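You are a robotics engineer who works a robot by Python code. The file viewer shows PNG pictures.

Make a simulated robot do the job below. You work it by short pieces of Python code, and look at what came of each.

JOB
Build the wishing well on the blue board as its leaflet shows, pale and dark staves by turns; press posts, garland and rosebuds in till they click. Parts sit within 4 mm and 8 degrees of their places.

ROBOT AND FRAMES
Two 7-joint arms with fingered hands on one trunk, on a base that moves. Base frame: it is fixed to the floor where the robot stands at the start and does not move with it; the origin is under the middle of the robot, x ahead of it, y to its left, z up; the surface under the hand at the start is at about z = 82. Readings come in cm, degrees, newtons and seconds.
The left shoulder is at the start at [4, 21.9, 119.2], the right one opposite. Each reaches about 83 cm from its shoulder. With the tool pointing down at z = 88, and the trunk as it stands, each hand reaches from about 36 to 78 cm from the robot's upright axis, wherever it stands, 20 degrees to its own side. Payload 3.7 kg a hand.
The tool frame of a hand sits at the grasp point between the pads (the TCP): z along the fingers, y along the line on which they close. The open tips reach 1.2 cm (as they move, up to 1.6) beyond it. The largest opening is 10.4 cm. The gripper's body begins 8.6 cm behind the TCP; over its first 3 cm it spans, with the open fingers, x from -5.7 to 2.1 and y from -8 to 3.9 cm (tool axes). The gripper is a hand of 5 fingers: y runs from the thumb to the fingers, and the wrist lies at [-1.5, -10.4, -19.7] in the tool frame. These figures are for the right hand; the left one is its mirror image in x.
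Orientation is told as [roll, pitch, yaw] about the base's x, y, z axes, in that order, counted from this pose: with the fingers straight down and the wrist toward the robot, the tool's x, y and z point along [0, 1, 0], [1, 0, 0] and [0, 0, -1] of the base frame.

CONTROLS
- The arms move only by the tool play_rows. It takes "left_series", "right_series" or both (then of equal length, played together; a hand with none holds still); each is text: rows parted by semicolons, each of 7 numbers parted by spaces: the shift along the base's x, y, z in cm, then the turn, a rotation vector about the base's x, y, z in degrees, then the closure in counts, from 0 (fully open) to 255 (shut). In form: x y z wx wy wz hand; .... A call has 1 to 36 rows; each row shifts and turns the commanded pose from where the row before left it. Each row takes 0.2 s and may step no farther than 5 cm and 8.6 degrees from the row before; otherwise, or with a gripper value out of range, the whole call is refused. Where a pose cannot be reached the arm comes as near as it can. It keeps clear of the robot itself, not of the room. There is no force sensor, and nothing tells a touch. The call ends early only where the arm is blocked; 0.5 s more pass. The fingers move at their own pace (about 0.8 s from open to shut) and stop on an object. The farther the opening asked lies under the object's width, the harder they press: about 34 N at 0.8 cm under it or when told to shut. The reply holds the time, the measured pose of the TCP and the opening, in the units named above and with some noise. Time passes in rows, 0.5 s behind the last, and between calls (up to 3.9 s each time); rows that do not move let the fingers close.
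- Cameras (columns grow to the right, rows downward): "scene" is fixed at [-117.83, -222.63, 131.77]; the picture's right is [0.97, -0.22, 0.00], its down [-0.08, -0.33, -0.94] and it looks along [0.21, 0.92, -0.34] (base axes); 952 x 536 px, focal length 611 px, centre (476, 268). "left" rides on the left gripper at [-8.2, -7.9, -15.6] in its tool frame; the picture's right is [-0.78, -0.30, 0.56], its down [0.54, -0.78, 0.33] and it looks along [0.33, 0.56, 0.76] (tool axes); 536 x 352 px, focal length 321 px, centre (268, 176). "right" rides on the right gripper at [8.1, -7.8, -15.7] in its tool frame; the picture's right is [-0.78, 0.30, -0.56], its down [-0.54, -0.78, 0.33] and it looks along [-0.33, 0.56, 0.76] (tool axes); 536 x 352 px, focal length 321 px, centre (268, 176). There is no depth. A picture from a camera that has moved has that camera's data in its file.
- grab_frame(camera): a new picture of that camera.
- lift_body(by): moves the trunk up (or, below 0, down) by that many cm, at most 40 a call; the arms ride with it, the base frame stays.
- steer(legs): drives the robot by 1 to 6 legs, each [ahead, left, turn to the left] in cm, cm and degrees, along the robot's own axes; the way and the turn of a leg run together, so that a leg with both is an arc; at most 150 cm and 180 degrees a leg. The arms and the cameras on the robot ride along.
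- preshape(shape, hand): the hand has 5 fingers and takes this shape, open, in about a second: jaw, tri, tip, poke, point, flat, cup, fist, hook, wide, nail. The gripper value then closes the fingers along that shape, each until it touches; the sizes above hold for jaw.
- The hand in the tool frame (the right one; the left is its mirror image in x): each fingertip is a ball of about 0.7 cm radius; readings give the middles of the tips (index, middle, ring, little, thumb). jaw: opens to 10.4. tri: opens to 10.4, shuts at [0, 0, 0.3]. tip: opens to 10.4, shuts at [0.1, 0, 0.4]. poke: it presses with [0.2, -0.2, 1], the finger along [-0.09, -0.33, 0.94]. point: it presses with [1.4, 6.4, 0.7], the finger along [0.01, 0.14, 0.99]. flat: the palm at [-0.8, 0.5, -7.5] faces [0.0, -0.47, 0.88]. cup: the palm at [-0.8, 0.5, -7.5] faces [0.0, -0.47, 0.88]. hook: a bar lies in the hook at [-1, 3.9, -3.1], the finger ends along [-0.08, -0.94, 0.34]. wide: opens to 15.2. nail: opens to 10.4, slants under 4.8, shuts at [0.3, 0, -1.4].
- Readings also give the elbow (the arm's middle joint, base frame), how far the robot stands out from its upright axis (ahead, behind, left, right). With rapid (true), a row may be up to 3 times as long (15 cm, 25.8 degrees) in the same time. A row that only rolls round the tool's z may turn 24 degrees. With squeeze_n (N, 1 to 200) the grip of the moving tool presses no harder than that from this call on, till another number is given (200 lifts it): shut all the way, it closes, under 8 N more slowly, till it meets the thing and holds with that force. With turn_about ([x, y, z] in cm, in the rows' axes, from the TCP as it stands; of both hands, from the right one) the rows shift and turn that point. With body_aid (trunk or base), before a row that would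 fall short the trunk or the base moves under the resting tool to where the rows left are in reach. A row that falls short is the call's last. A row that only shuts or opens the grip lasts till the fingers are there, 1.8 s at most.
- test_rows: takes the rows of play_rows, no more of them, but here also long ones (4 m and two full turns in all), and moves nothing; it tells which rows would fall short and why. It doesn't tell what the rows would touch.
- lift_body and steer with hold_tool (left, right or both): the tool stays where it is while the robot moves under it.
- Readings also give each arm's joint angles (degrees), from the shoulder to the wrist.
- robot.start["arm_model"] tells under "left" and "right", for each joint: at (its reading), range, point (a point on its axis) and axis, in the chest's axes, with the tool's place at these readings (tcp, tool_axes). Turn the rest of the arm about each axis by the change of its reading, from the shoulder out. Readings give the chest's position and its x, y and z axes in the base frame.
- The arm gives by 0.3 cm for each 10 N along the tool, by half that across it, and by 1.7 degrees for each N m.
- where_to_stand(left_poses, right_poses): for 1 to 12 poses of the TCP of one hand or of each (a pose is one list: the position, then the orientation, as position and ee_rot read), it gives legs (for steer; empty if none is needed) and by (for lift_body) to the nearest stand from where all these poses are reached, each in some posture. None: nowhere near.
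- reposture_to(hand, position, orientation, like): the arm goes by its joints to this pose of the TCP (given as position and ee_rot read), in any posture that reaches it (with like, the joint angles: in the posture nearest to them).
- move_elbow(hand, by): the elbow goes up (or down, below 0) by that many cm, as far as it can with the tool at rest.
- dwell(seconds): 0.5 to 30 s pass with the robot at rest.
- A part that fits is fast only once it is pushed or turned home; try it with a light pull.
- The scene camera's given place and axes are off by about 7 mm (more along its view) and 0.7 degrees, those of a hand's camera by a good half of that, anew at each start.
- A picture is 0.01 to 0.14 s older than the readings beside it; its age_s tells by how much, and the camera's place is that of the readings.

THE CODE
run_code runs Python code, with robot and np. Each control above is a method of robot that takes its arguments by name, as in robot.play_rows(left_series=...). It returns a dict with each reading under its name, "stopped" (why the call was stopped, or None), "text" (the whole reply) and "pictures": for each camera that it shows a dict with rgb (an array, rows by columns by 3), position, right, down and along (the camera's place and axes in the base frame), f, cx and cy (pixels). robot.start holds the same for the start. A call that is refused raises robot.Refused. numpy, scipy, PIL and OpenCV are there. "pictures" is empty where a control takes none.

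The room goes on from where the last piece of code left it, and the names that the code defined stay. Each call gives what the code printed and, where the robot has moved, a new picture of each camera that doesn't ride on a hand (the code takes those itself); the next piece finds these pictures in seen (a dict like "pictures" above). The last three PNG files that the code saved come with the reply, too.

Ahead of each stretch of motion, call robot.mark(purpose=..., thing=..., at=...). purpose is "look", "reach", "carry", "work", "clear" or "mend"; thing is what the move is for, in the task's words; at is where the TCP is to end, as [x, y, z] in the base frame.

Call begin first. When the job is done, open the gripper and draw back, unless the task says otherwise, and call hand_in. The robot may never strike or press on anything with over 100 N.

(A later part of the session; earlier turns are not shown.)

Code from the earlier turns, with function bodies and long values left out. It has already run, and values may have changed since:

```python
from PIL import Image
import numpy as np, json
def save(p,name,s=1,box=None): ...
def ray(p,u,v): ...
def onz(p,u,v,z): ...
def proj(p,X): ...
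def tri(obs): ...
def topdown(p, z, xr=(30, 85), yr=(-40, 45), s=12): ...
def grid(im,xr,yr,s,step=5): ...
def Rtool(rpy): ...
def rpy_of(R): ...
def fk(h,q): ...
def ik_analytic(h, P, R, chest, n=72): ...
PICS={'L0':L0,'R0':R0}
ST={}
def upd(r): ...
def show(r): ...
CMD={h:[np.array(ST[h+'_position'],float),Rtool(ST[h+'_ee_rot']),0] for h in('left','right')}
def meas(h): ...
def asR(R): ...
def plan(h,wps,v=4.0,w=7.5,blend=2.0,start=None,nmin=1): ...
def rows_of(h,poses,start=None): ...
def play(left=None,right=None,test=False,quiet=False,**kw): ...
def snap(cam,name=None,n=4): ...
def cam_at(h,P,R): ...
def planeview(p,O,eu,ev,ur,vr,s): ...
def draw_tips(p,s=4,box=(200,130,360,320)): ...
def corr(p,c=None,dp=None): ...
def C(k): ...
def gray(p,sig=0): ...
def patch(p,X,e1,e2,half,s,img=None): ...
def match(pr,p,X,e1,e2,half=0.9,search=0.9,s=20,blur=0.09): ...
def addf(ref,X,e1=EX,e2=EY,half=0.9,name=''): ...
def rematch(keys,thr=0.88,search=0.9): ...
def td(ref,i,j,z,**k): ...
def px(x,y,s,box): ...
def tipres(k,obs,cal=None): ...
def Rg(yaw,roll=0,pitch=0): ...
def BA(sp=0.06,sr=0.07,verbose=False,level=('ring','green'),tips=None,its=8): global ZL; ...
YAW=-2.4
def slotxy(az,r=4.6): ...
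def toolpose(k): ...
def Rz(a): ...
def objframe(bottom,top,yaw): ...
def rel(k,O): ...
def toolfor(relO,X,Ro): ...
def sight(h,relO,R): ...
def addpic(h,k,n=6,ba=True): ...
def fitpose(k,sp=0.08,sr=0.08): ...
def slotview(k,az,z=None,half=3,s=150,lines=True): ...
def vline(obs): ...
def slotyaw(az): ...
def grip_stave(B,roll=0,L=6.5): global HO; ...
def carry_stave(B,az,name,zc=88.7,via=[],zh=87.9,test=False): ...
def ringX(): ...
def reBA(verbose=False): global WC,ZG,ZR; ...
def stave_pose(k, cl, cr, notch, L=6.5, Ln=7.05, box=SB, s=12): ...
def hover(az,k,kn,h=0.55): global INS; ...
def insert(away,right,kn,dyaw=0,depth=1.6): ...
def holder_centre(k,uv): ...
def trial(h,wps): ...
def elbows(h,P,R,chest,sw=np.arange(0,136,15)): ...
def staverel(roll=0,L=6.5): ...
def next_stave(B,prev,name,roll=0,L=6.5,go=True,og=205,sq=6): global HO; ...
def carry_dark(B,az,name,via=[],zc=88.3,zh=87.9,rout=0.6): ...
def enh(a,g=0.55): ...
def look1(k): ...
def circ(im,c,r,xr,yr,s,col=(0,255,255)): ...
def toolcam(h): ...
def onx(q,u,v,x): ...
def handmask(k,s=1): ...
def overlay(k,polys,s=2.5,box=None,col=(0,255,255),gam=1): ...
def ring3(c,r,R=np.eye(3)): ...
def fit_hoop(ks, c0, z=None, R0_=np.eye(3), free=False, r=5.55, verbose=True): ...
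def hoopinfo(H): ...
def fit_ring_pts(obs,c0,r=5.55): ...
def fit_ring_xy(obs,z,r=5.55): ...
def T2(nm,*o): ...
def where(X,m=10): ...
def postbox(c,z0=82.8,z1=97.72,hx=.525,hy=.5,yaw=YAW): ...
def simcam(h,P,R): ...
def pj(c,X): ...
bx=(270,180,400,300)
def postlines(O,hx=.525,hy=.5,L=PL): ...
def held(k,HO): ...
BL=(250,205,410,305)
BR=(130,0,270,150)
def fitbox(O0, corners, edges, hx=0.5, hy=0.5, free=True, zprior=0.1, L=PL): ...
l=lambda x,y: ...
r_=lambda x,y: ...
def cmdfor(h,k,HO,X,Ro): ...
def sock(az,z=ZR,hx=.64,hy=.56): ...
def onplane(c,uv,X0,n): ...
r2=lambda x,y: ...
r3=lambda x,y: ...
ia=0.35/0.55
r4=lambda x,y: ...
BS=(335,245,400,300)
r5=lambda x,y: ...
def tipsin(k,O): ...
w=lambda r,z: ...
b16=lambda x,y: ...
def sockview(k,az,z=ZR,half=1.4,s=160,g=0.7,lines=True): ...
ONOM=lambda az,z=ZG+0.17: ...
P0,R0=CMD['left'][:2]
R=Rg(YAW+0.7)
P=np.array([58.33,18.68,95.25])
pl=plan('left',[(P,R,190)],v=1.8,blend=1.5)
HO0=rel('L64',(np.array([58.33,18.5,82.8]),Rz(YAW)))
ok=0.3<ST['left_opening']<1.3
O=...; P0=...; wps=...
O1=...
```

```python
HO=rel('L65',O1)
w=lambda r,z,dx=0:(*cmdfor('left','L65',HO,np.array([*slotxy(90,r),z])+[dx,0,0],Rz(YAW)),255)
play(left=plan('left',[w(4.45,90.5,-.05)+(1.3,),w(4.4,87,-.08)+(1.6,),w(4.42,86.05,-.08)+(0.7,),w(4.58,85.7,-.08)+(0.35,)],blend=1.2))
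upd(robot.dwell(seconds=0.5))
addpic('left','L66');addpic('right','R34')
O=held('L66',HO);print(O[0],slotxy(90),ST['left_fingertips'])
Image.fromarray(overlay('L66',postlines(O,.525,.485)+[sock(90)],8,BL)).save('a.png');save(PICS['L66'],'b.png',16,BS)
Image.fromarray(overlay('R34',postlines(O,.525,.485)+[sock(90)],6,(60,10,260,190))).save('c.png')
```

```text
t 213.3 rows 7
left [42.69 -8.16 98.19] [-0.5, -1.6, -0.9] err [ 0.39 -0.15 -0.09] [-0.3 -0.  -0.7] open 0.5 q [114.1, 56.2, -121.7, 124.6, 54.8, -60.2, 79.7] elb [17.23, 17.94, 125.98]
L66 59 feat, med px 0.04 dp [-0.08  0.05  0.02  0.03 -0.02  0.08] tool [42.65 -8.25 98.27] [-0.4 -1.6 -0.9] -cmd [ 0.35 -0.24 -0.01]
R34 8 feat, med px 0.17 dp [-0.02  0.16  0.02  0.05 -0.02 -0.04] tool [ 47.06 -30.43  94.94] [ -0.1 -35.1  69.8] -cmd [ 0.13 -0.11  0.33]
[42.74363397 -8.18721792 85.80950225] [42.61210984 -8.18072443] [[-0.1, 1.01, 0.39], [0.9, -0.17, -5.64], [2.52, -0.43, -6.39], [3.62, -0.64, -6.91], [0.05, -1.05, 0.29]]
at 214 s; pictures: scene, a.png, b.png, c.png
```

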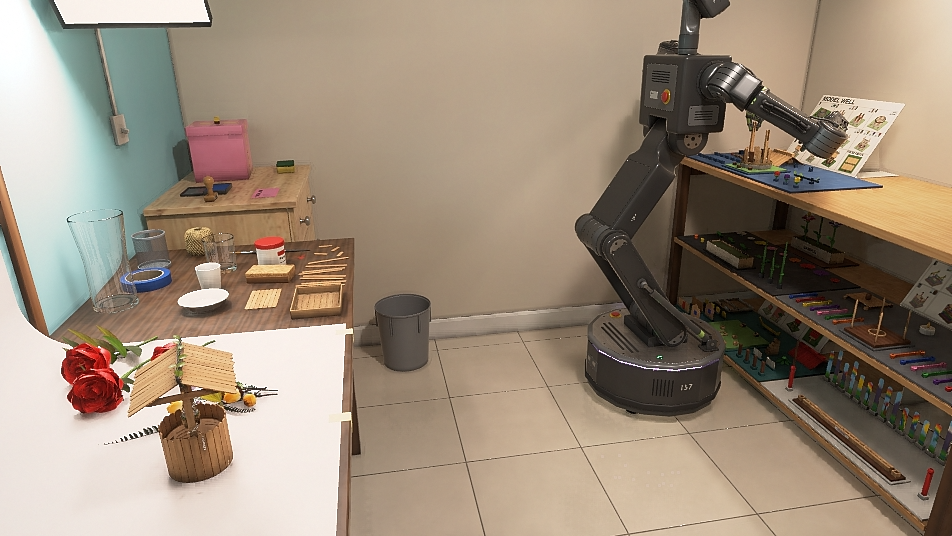

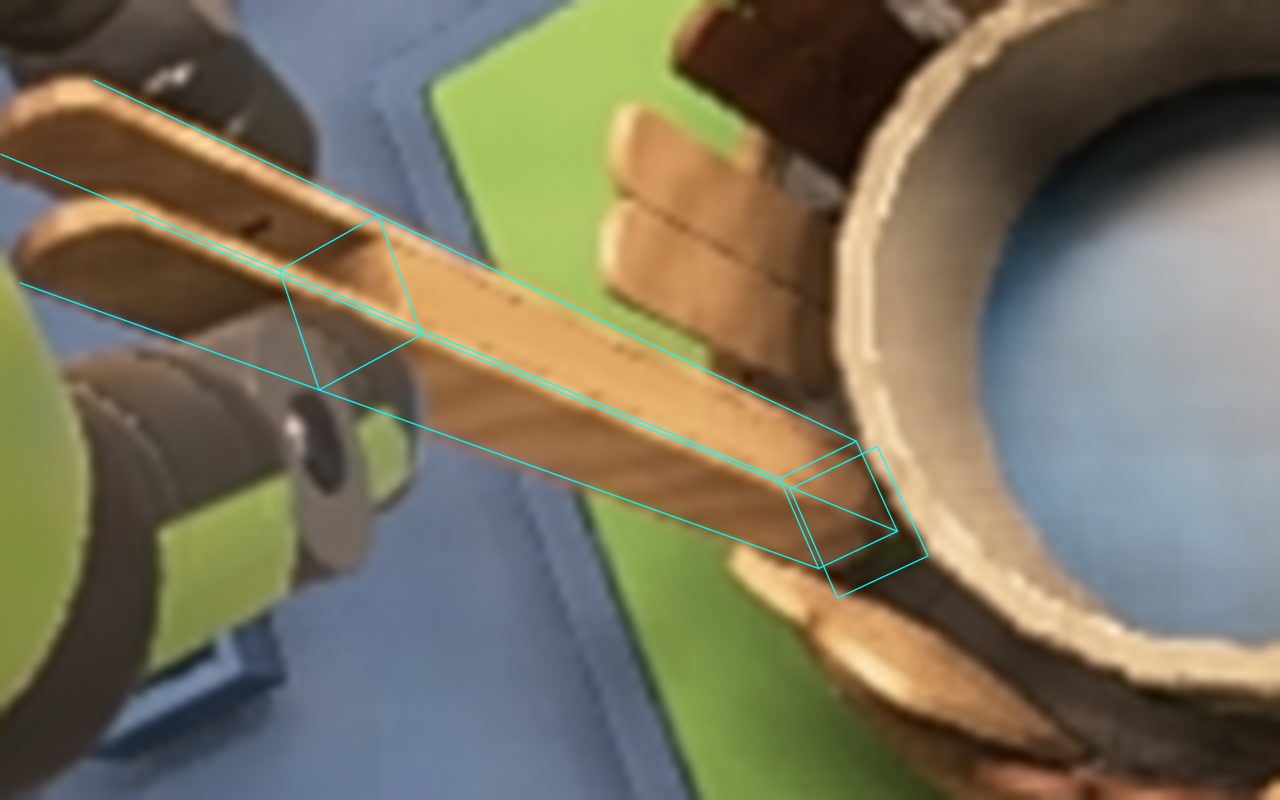

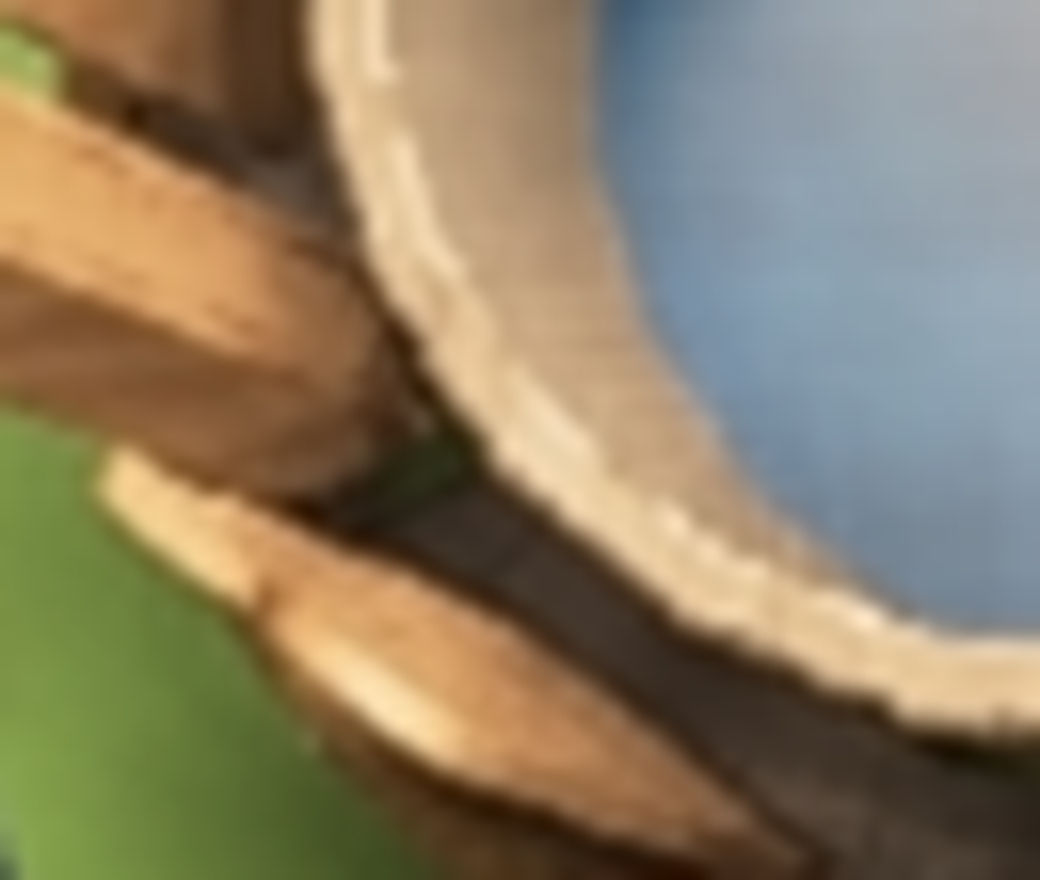

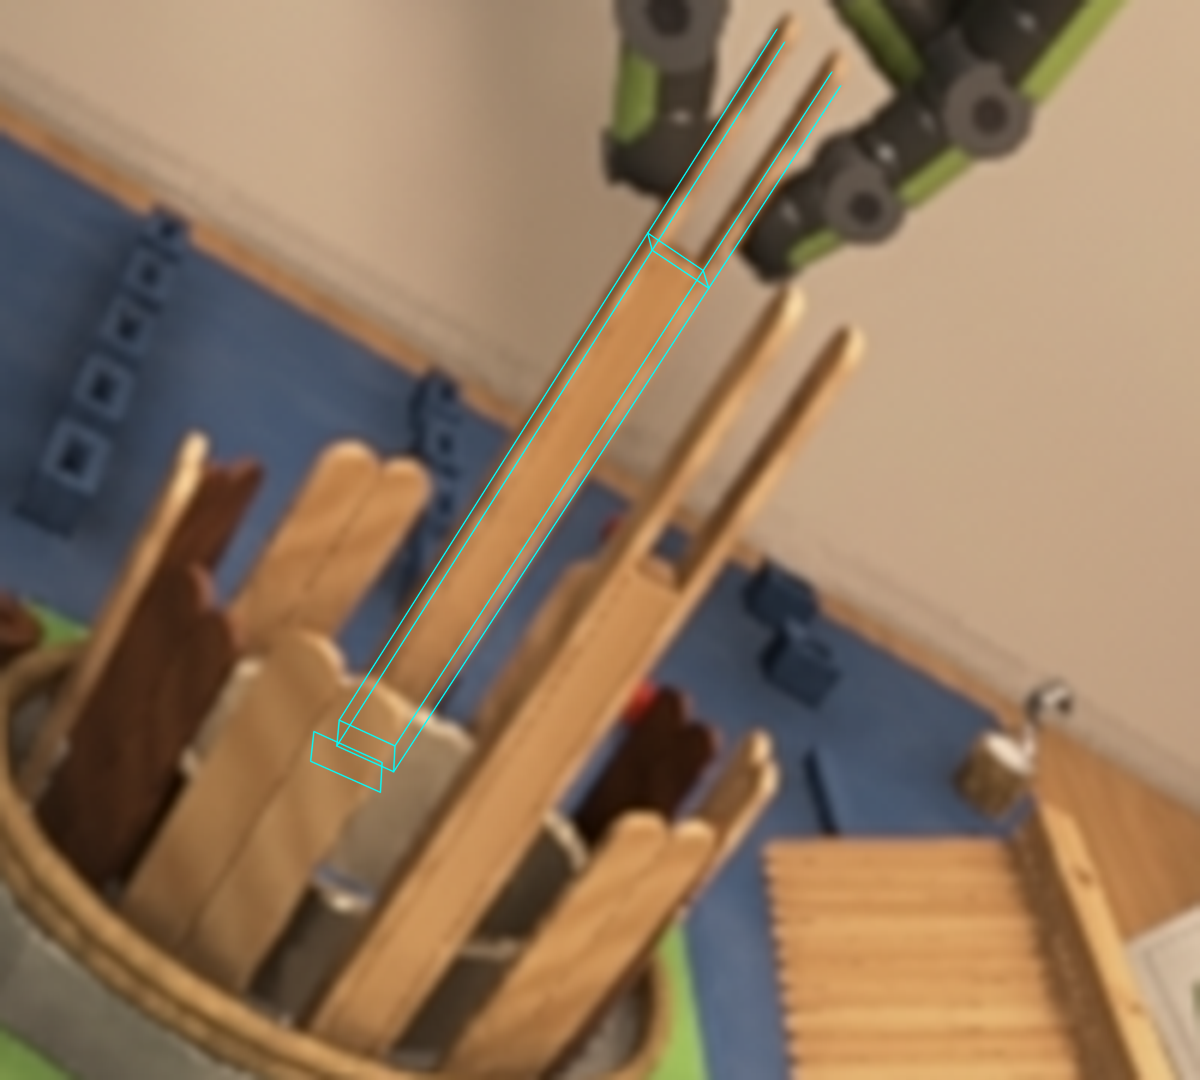

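```python
P0,R0=CMD['left'][:2]
play(left=plan('left',[(P0+[-0.10,0.0,-0.35],R0,255,0.2)],blend=0.2))
upd(robot.dwell(seconds=0.5))
addpic('left','L67')
O=held('L67',HO);print(O[0],slotxy(90),ST['left_fingertips'])
Image.fromarray(np.hstack([sockview(k,90,g=0.55) for k in ('L65','L66','L67')])).save('a.png')
Image.fromarray(overlay('L67',postlines(O,.525,.485)+[sock(90)],16,BS,gam=.7)).save('b.png')
```

```text
t 214.5 rows 2
left [42.86 -8.14 97.88] [-0.3, -1.6, -1.0] err [ 0.66 -0.13 -0.05] [-0.1 -0.  -0.8] open 0.5 q [113.5, 56.2, -121.8, 124.5, 54.1, -60.0, 80.0] elb [17.38, 18.09, 125.28]
L67 58 feat, med px 0.03 dp [-0.03 -0.01  0.05 -0.05 -0.05  0.03] tool [42.65 -8.16 97.93] [-0.4 -1.6 -1. ] -cmd [ 0.45 -0.15  0.  ]
[42.73263205 -8.10576922 85.47243906] [42.61210984 -8.18072443] [[-0.1, 1.01, 0.39], [0.9, -0.17, -5.64], [2.52, -0.43, -6.39], [3.62, -0.64, -6.91], [0.05, -1.05, 0.29]]
at 215 s; pictures: scene, a.png, b.png
```

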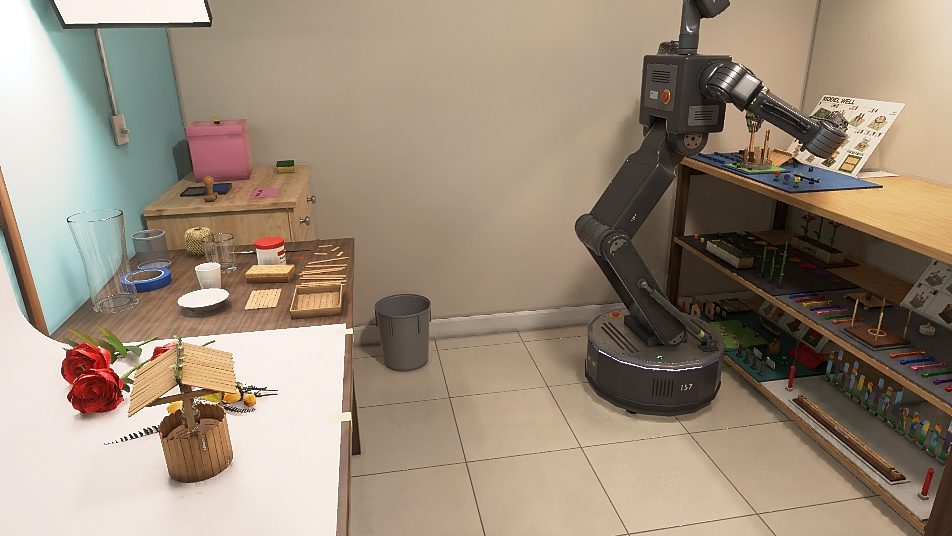

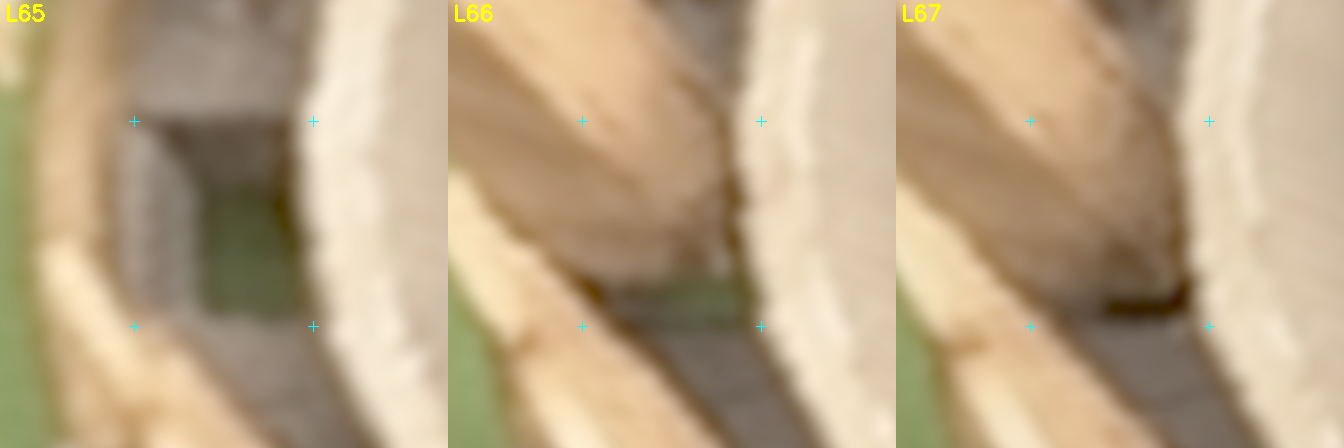

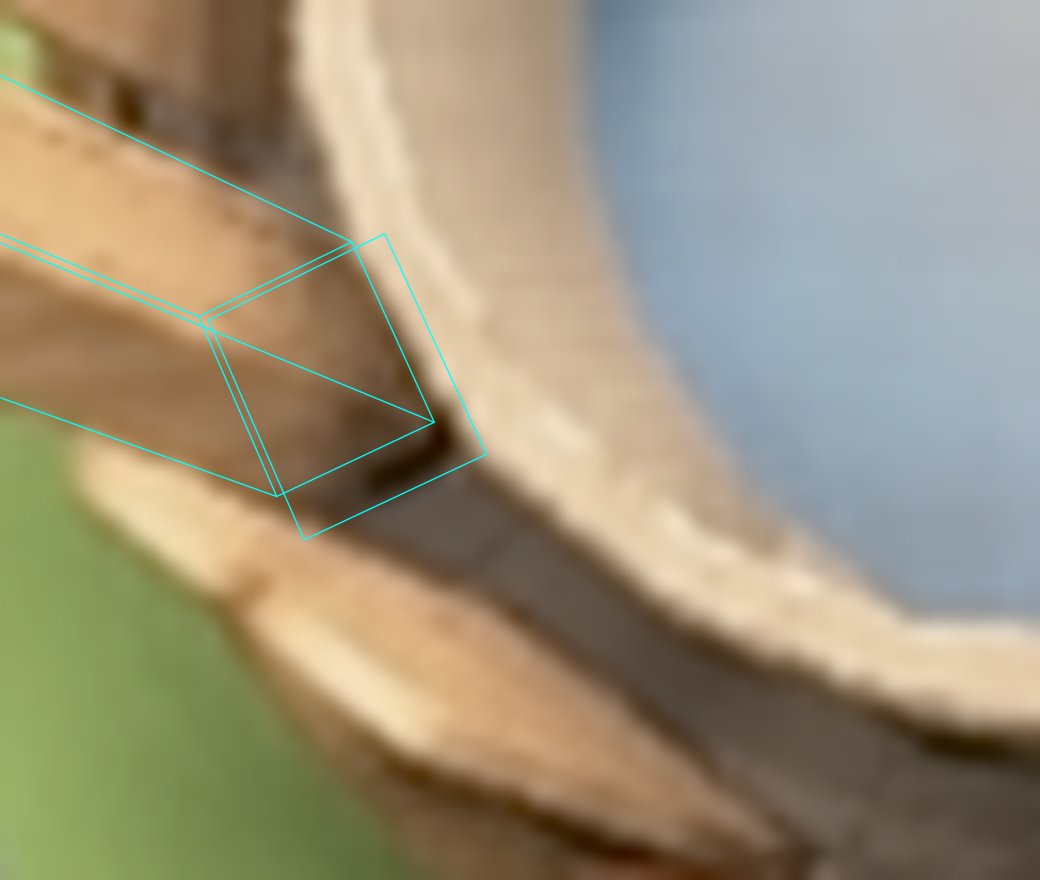

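```python
P0,R0=CMD['left'][:2]
play(left=[[P0+[0.0,-0.09,-0.03],R0,255]])
upd(robot.dwell(seconds=0.5))
addpic('left','L68')
O=held('L68',HO);print(O[0],slotxy(90),ST['left_fingertips'])
Image.fromarray(np.hstack([sockview(k,90,g=0.55) for k in ('L65','L67','L68')])).save('a.png')
```

```text
t 215.4 rows 1
left [42.55 -8.41 97.88] [-0.5, -1.6, -0.9] err [ 0.35 -0.31 -0.02] [-0.3 -0.  -0.7] open 0.5 q [113.5, 56.2, -121.7, 124.9, 53.9, -60.2, 80.3] elb [17.38, 18.09, 125.28]
L68 59 feat, med px 0.04 dp [-0.05 -0.01 -0.06 -0.05 -0.01  0.12] tool [42.53 -8.31 97.88] [-0.4 -1.6 -0.9] -cmd [ 0.33 -0.21 -0.02]
[42.61524271 -8.24364826 85.4248431 ] [42.61210984 -8.18072443] [[-0.1, 1.01, 0.39], [0.9, -0.17, -5.64], [2.52, -0.43, -6.39], [3.62, -0.64, -6.91], [0.05, -1.05, 0.29]]
at 216 s; pictures: scene, a.png
```

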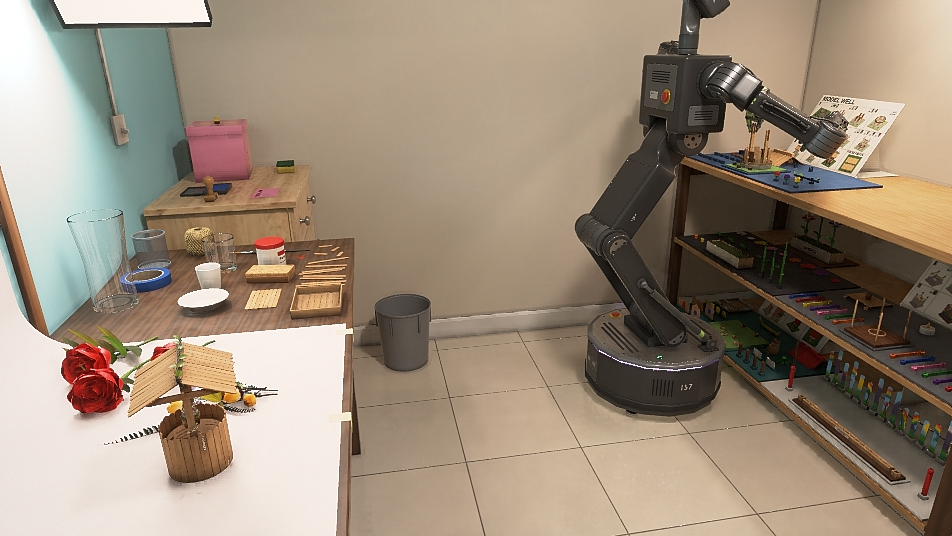

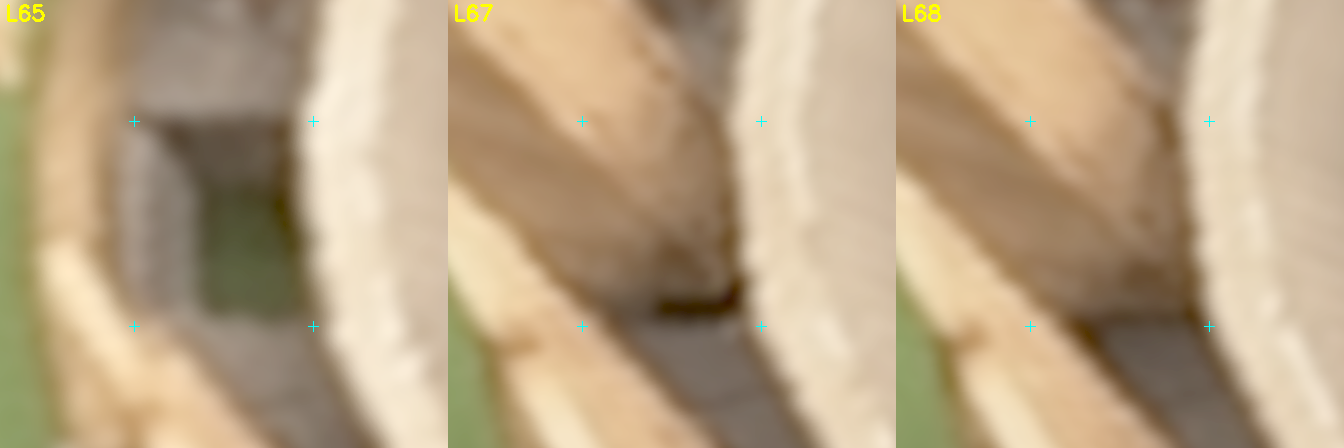

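```python
P0,R0=CMD['left'][:2]
play(left=[[P0+[0.05,0.04,-0.04],R0,255]])
upd(robot.dwell(seconds=0.5))
addpic('left','L69')
O=held('L69',HO);print(O[0],slotxy(90),ST['left_fingertips'])
Image.fromarray(np.hstack([sockview(k,90,g=0.55) for k in ('L67','L68','L69')])).save('a.png')
```

```text
t 216.3 rows 1
left [42.55 -8.42 97.88] [-0.5, -1.6, -0.9] err [ 0.3  -0.36  0.02] [-0.3 -0.  -0.7] open 0.42 q [113.5, 56.2, -121.7, 124.8, 54.0, -60.2, 80.3] elb [17.38, 18.09, 125.28]
L69 59 feat, med px 0.04 dp [-0.05 -0.01 -0.06 -0.05 -0.01  0.11] tool [42.53 -8.31 97.89] [-0.3 -1.6 -0.9] -cmd [ 0.28 -0.25  0.03]
[42.61844065 -8.24319352 85.43170726] [42.61210984 -8.18072443] [[-0.1, 1.01, 0.39], [0.9, -0.17, -5.64], [2.52, -0.43, -6.39], [3.62, -0.64, -6.91], [0.09, -1.18, 0.32]]
at 217 s; pictures: scene, a.png
```

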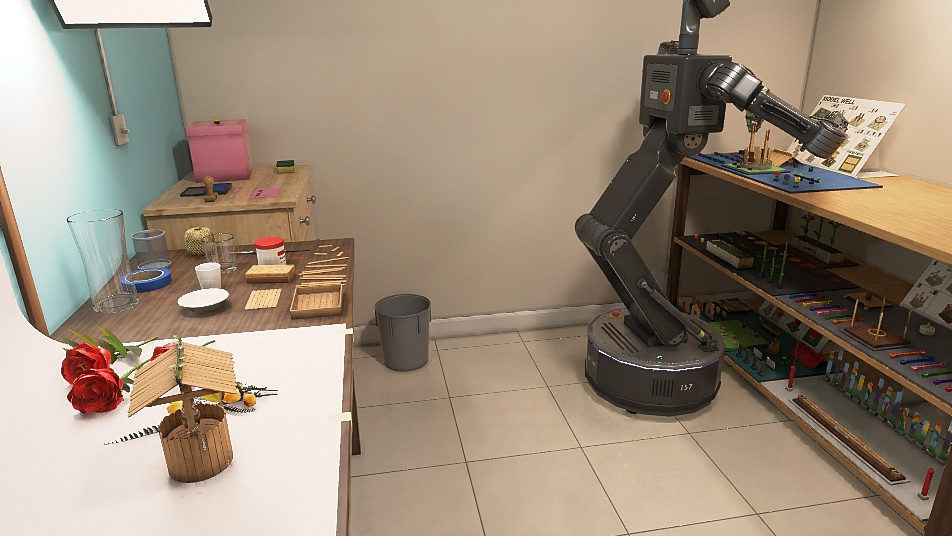

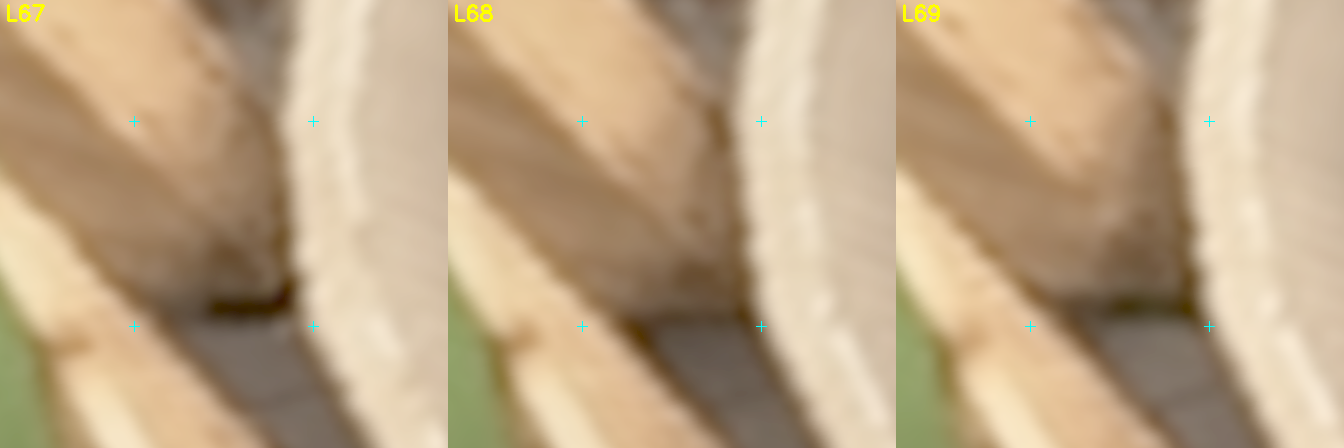

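```python
addpic('right','R35')
Image.fromarray(overlay('L69',postlines(O,.525,.485)+[sock(90)],8,BL)).save('a.png')
Image.fromarray(overlay('L69',postlines(O,.525,.485)+[sock(90)],16,BS,gam=.7)).save('b.png')
Image.fromarray(overlay('R35',postlines(O,.525,.485)+[sock(90)],6,(60,10,260,190))).save('c.png')
```

```text
R35 8 feat, med px 0.16 dp [-0.03  0.15  0.02  0.05 -0.02 -0.03] tool [ 47.04 -30.44  94.94] [ -0.1 -35.2  69.8] -cmd [ 0.12 -0.12  0.33]
at 217 s; pictures: a.png, b.png, c.png
```

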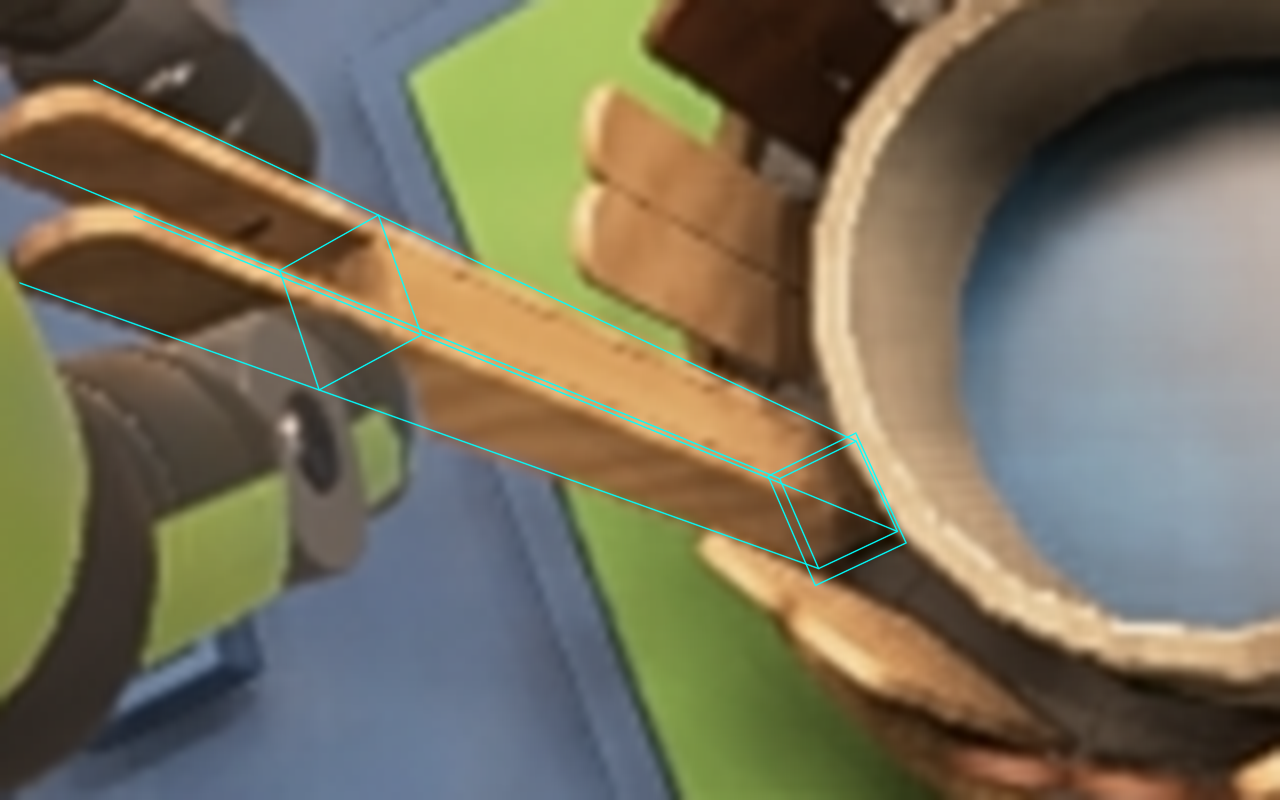

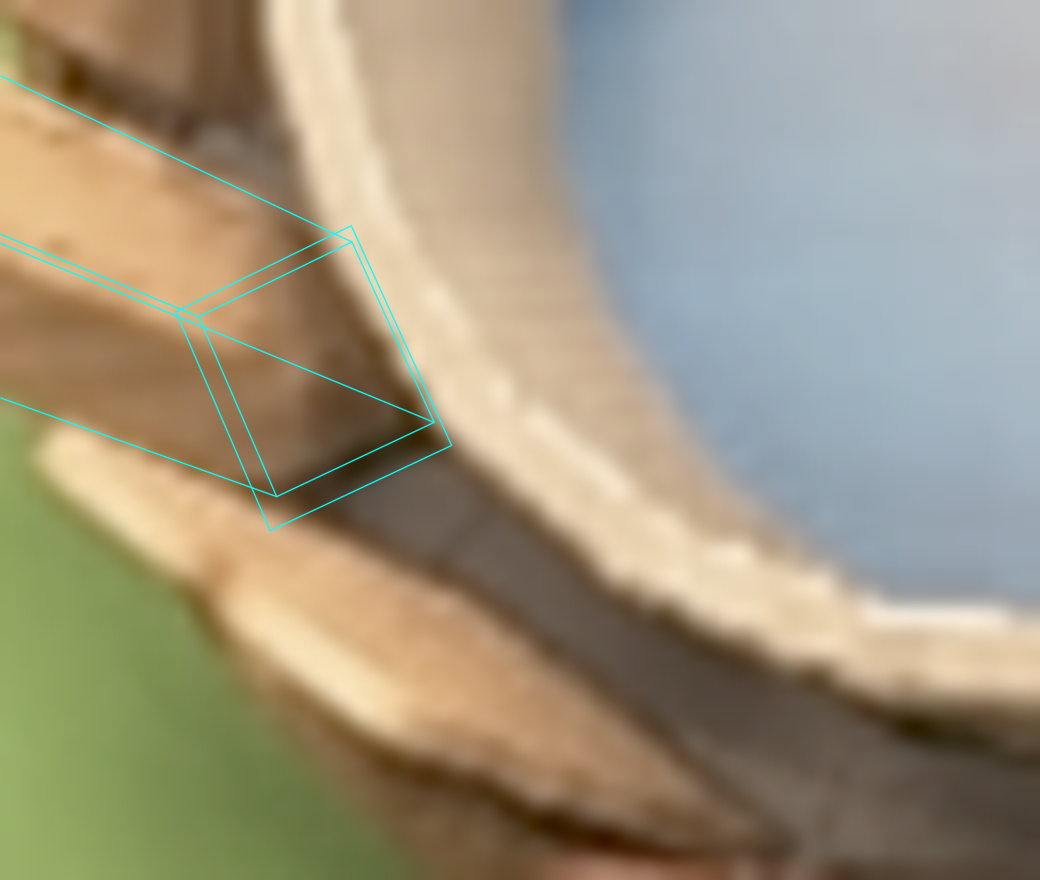

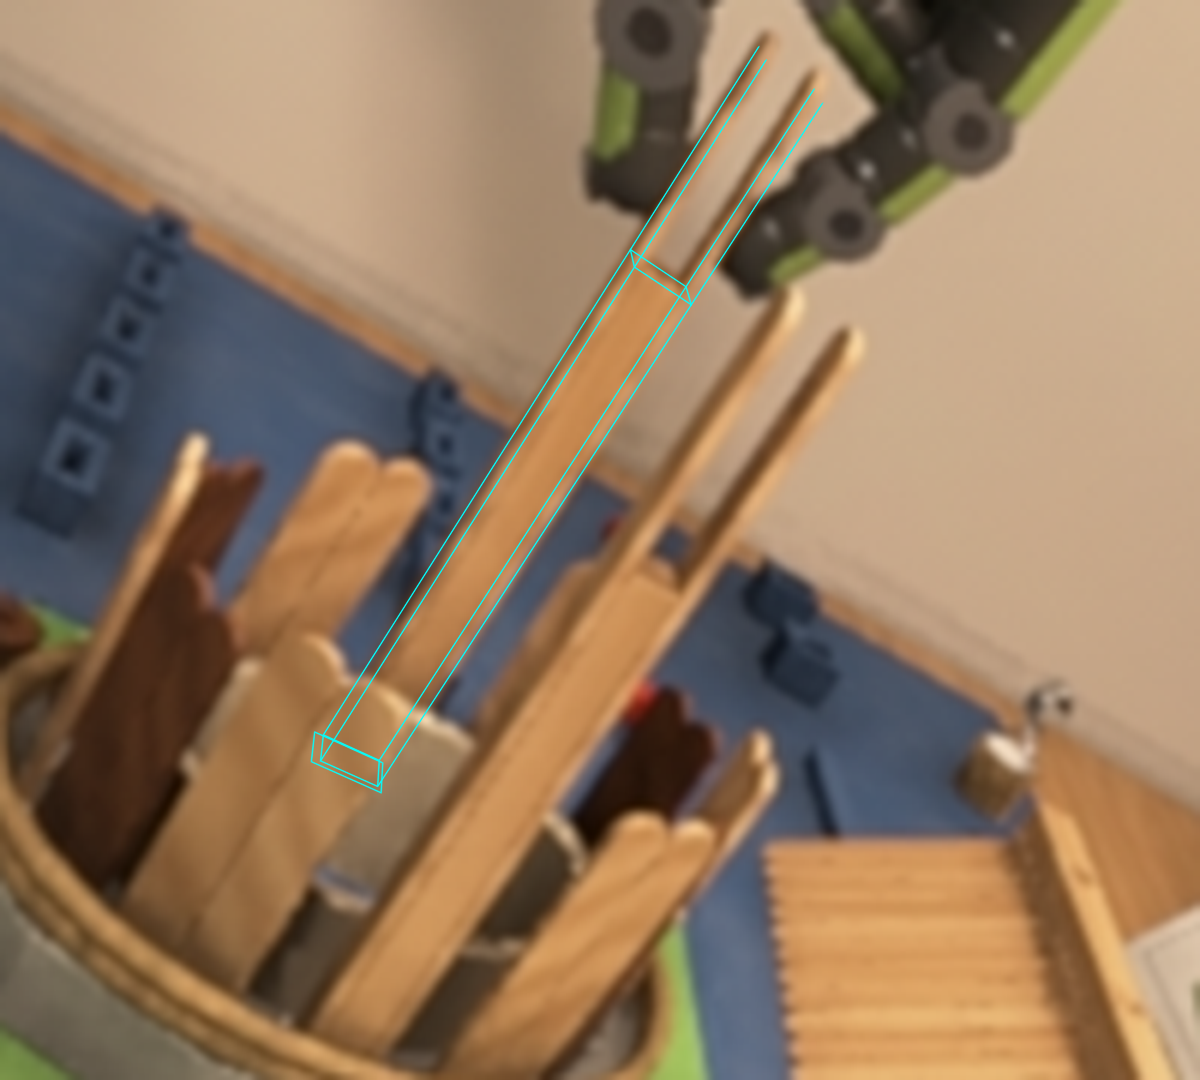

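```python
P0,R0=CMD['left'][:2]
play(left=plan('left',[(P0+[-0.06,-0.06,-0.12],R0,255,0.12),(P0+[-0.06,-0.06,-0.55],R0,255,0.22)],blend=0.2))
upd(robot.dwell(seconds=0.5))
addpic('left','L70');addpic('right','R36')
O=held('L70',HO);print(O[0],slotxy(90),ST['left_fingertips'])
Image.fromarray(np.hstack([sockview(k,90,g=0.55) for k in ('L68','L69','L70')])).save('a.png')
Image.fromarray(overlay('L70',postlines(O,.525,.485)+[sock(90)],8,BL)).save('b.png')
Image.fromarray(overlay('R36',postlines(O,.525,.485)+[sock(90)],6,(60,10,260,190))).save('c.png')
```

```text
t 217.9 rows 4
left [42.47 -8.33 97.29] [-0.5, -1.6, -0.9] err [ 0.28 -0.21 -0.02] [-0.3 -0.  -0.7] open 0.42 q [112.5, 56.3, -121.9, 125.0, 52.6, -60.0, 81.0] elb [17.38, 17.95, 125.1]
L70 55 feat, med px 0.03 dp [ 0.05 -0.   -0.04 -0.01 -0.04  0.1 ] tool [42.4  -8.28 97.3 ] [-0.4 -1.6 -1. ] -cmd [ 0.21 -0.15 -0.02]
R36 7 feat, med px 0.19 dp [-0.02  0.15  0.02  0.06 -0.01 -0.05] tool [ 47.05 -30.43  94.94] [ -0.1 -35.2  69.8] -cmd [ 0.12 -0.11  0.33]
[42.48396198 -8.21444646 84.83543973] [42.61210984 -8.18072443] [[-0.1, 1.01, 0.39], [0.9, -0.17, -5.64], [2.52, -0.43, -6.39], [3.62, -0.64, -6.91], [0.09, -1.18, 0.32]]
at 218 s; pictures: scene, a.png, b.png, c.png
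```

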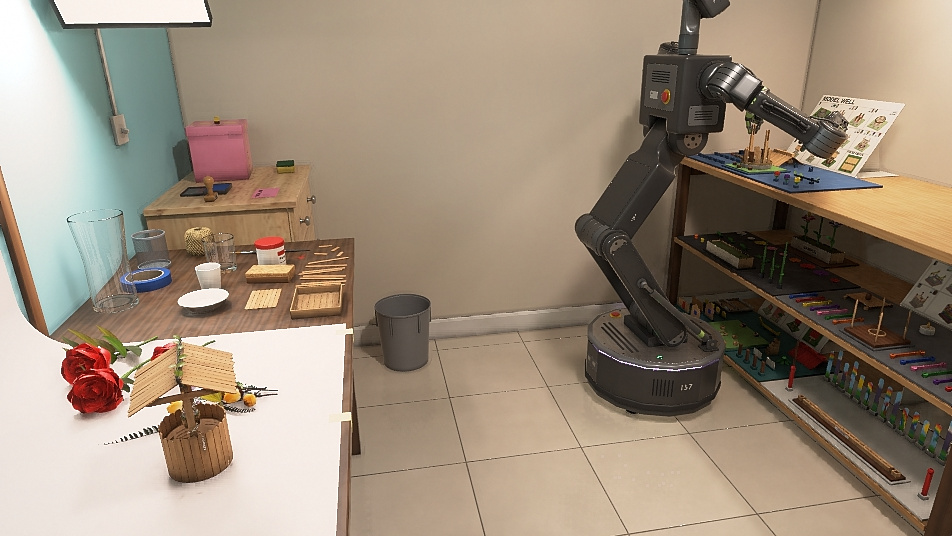

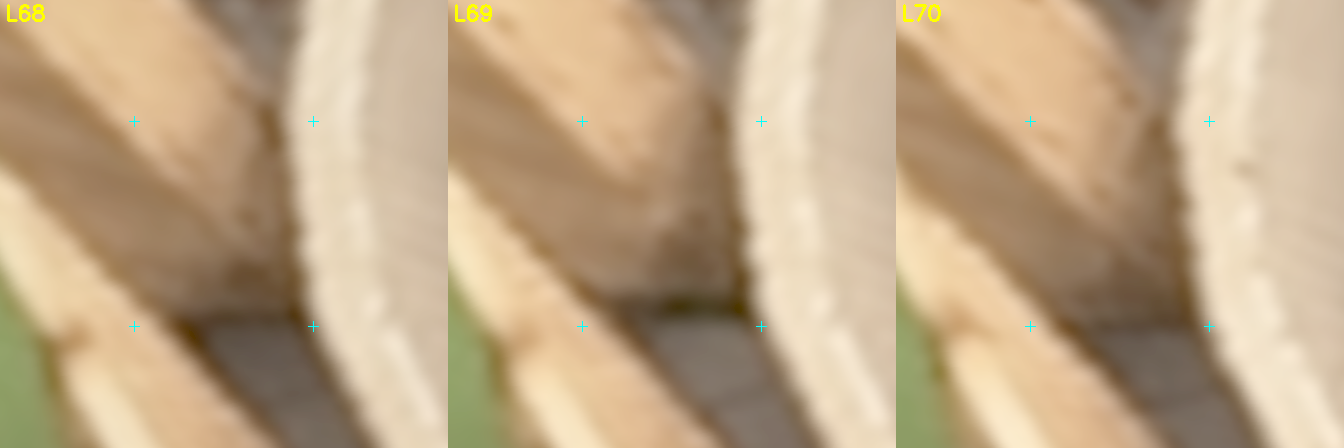

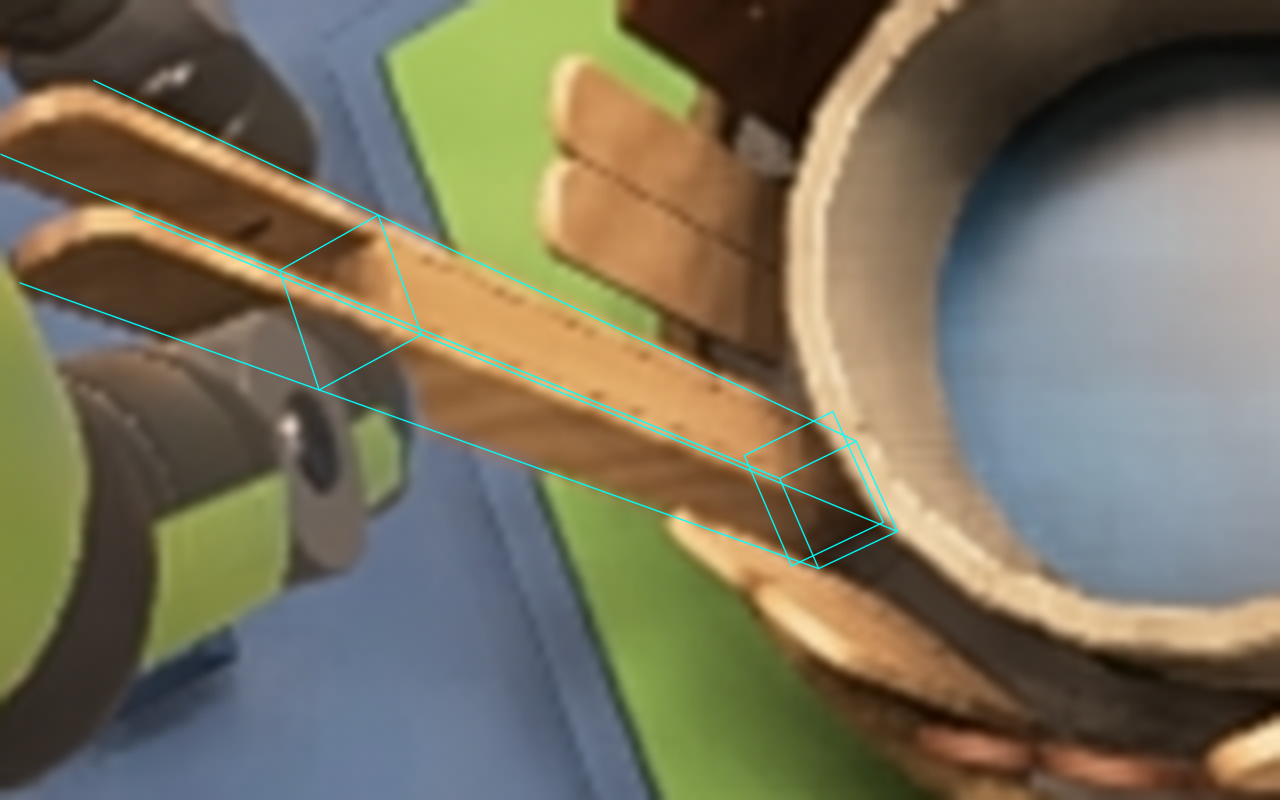

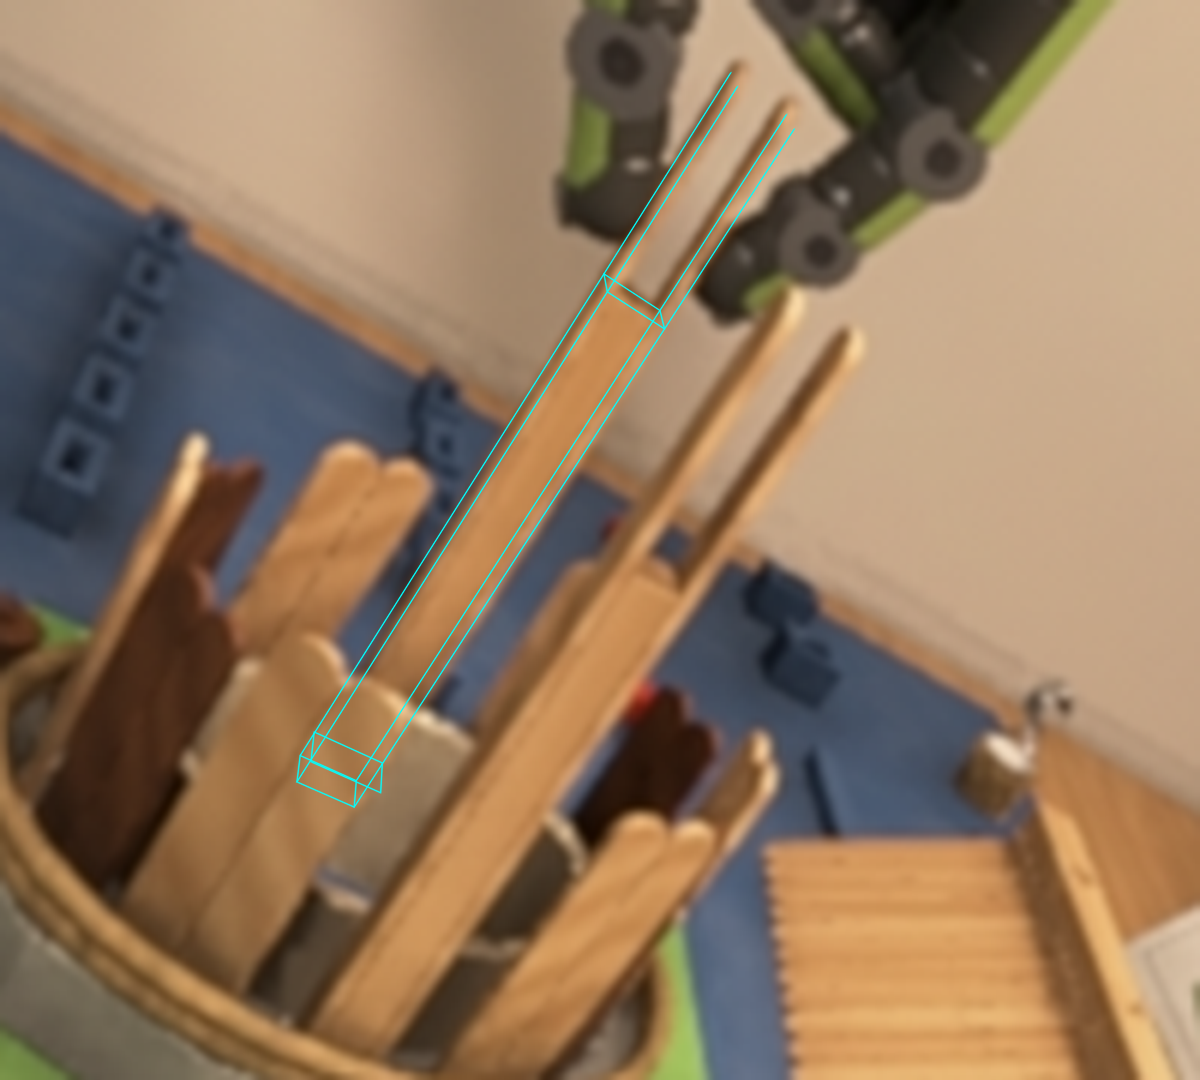

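```python
robot.mark(purpose='work',thing='post',at=[42.6,-8.2,95.8])
P0,R0=CMD['left'][:2]
play(left=plan('left',[(P0+[0.12,0.03,-0.9],R0,255,0.35),(P0+[0.12,0.03,-1.7],R0,255,0.25)],blend=0.4),squeeze_n=10)
upd(robot.dwell(seconds=0.5))
addpic('left','L71');addpic('right','R37');print(ST['left_fingertips'])
Image.fromarray(overlay('L71',postlines(ONOM(90,ZG),.525,.485),8,BL)).save('b.png')
Image.fromarray(overlay('R37',postlines(ONOM(90,ZG),.525,.485)+postlines(ONOM(-90,ZG),.525,.485),10,(120,10,240,120))).save('c.png')
```

```text
t 219.9 rows 6
left [42.67 -8.34 96.09] [-0.3, -1.9, -1.0] err [ 0.36 -0.25  0.48] [-0.1 -0.3 -0.8] open 0.5 q [110.3, 56.1, -122.1, 124.4, 49.9, -59.1, 82.1] elb [17.68, 18.05, 124.72]
L71 50 feat, med px 0.03 dp [-0.04 -0.04  0.08 -0.06 -0.04  0.04] tool [42.56 -8.2  96.15] [-0.5 -1.9 -1.1] -cmd [ 0.25 -0.11  0.54]
R37 8 feat, med px 0.25 dp [-0.02  0.02 -0.04 -0.05  0.   -0.07] tool [ 46.95 -30.44  94.96] [ -0.2 -35.2  69.8] -cmd [ 0.03 -0.12  0.35]
[[-0.1, 1.01, 0.39], [0.92, -0.19, -5.81], [2.61, -0.52, -6.47], [3.74, -0.43, -6.98], [-0.03, -0.95, 0.25]]
at 220 s; pictures: scene, b.png, c.png
```

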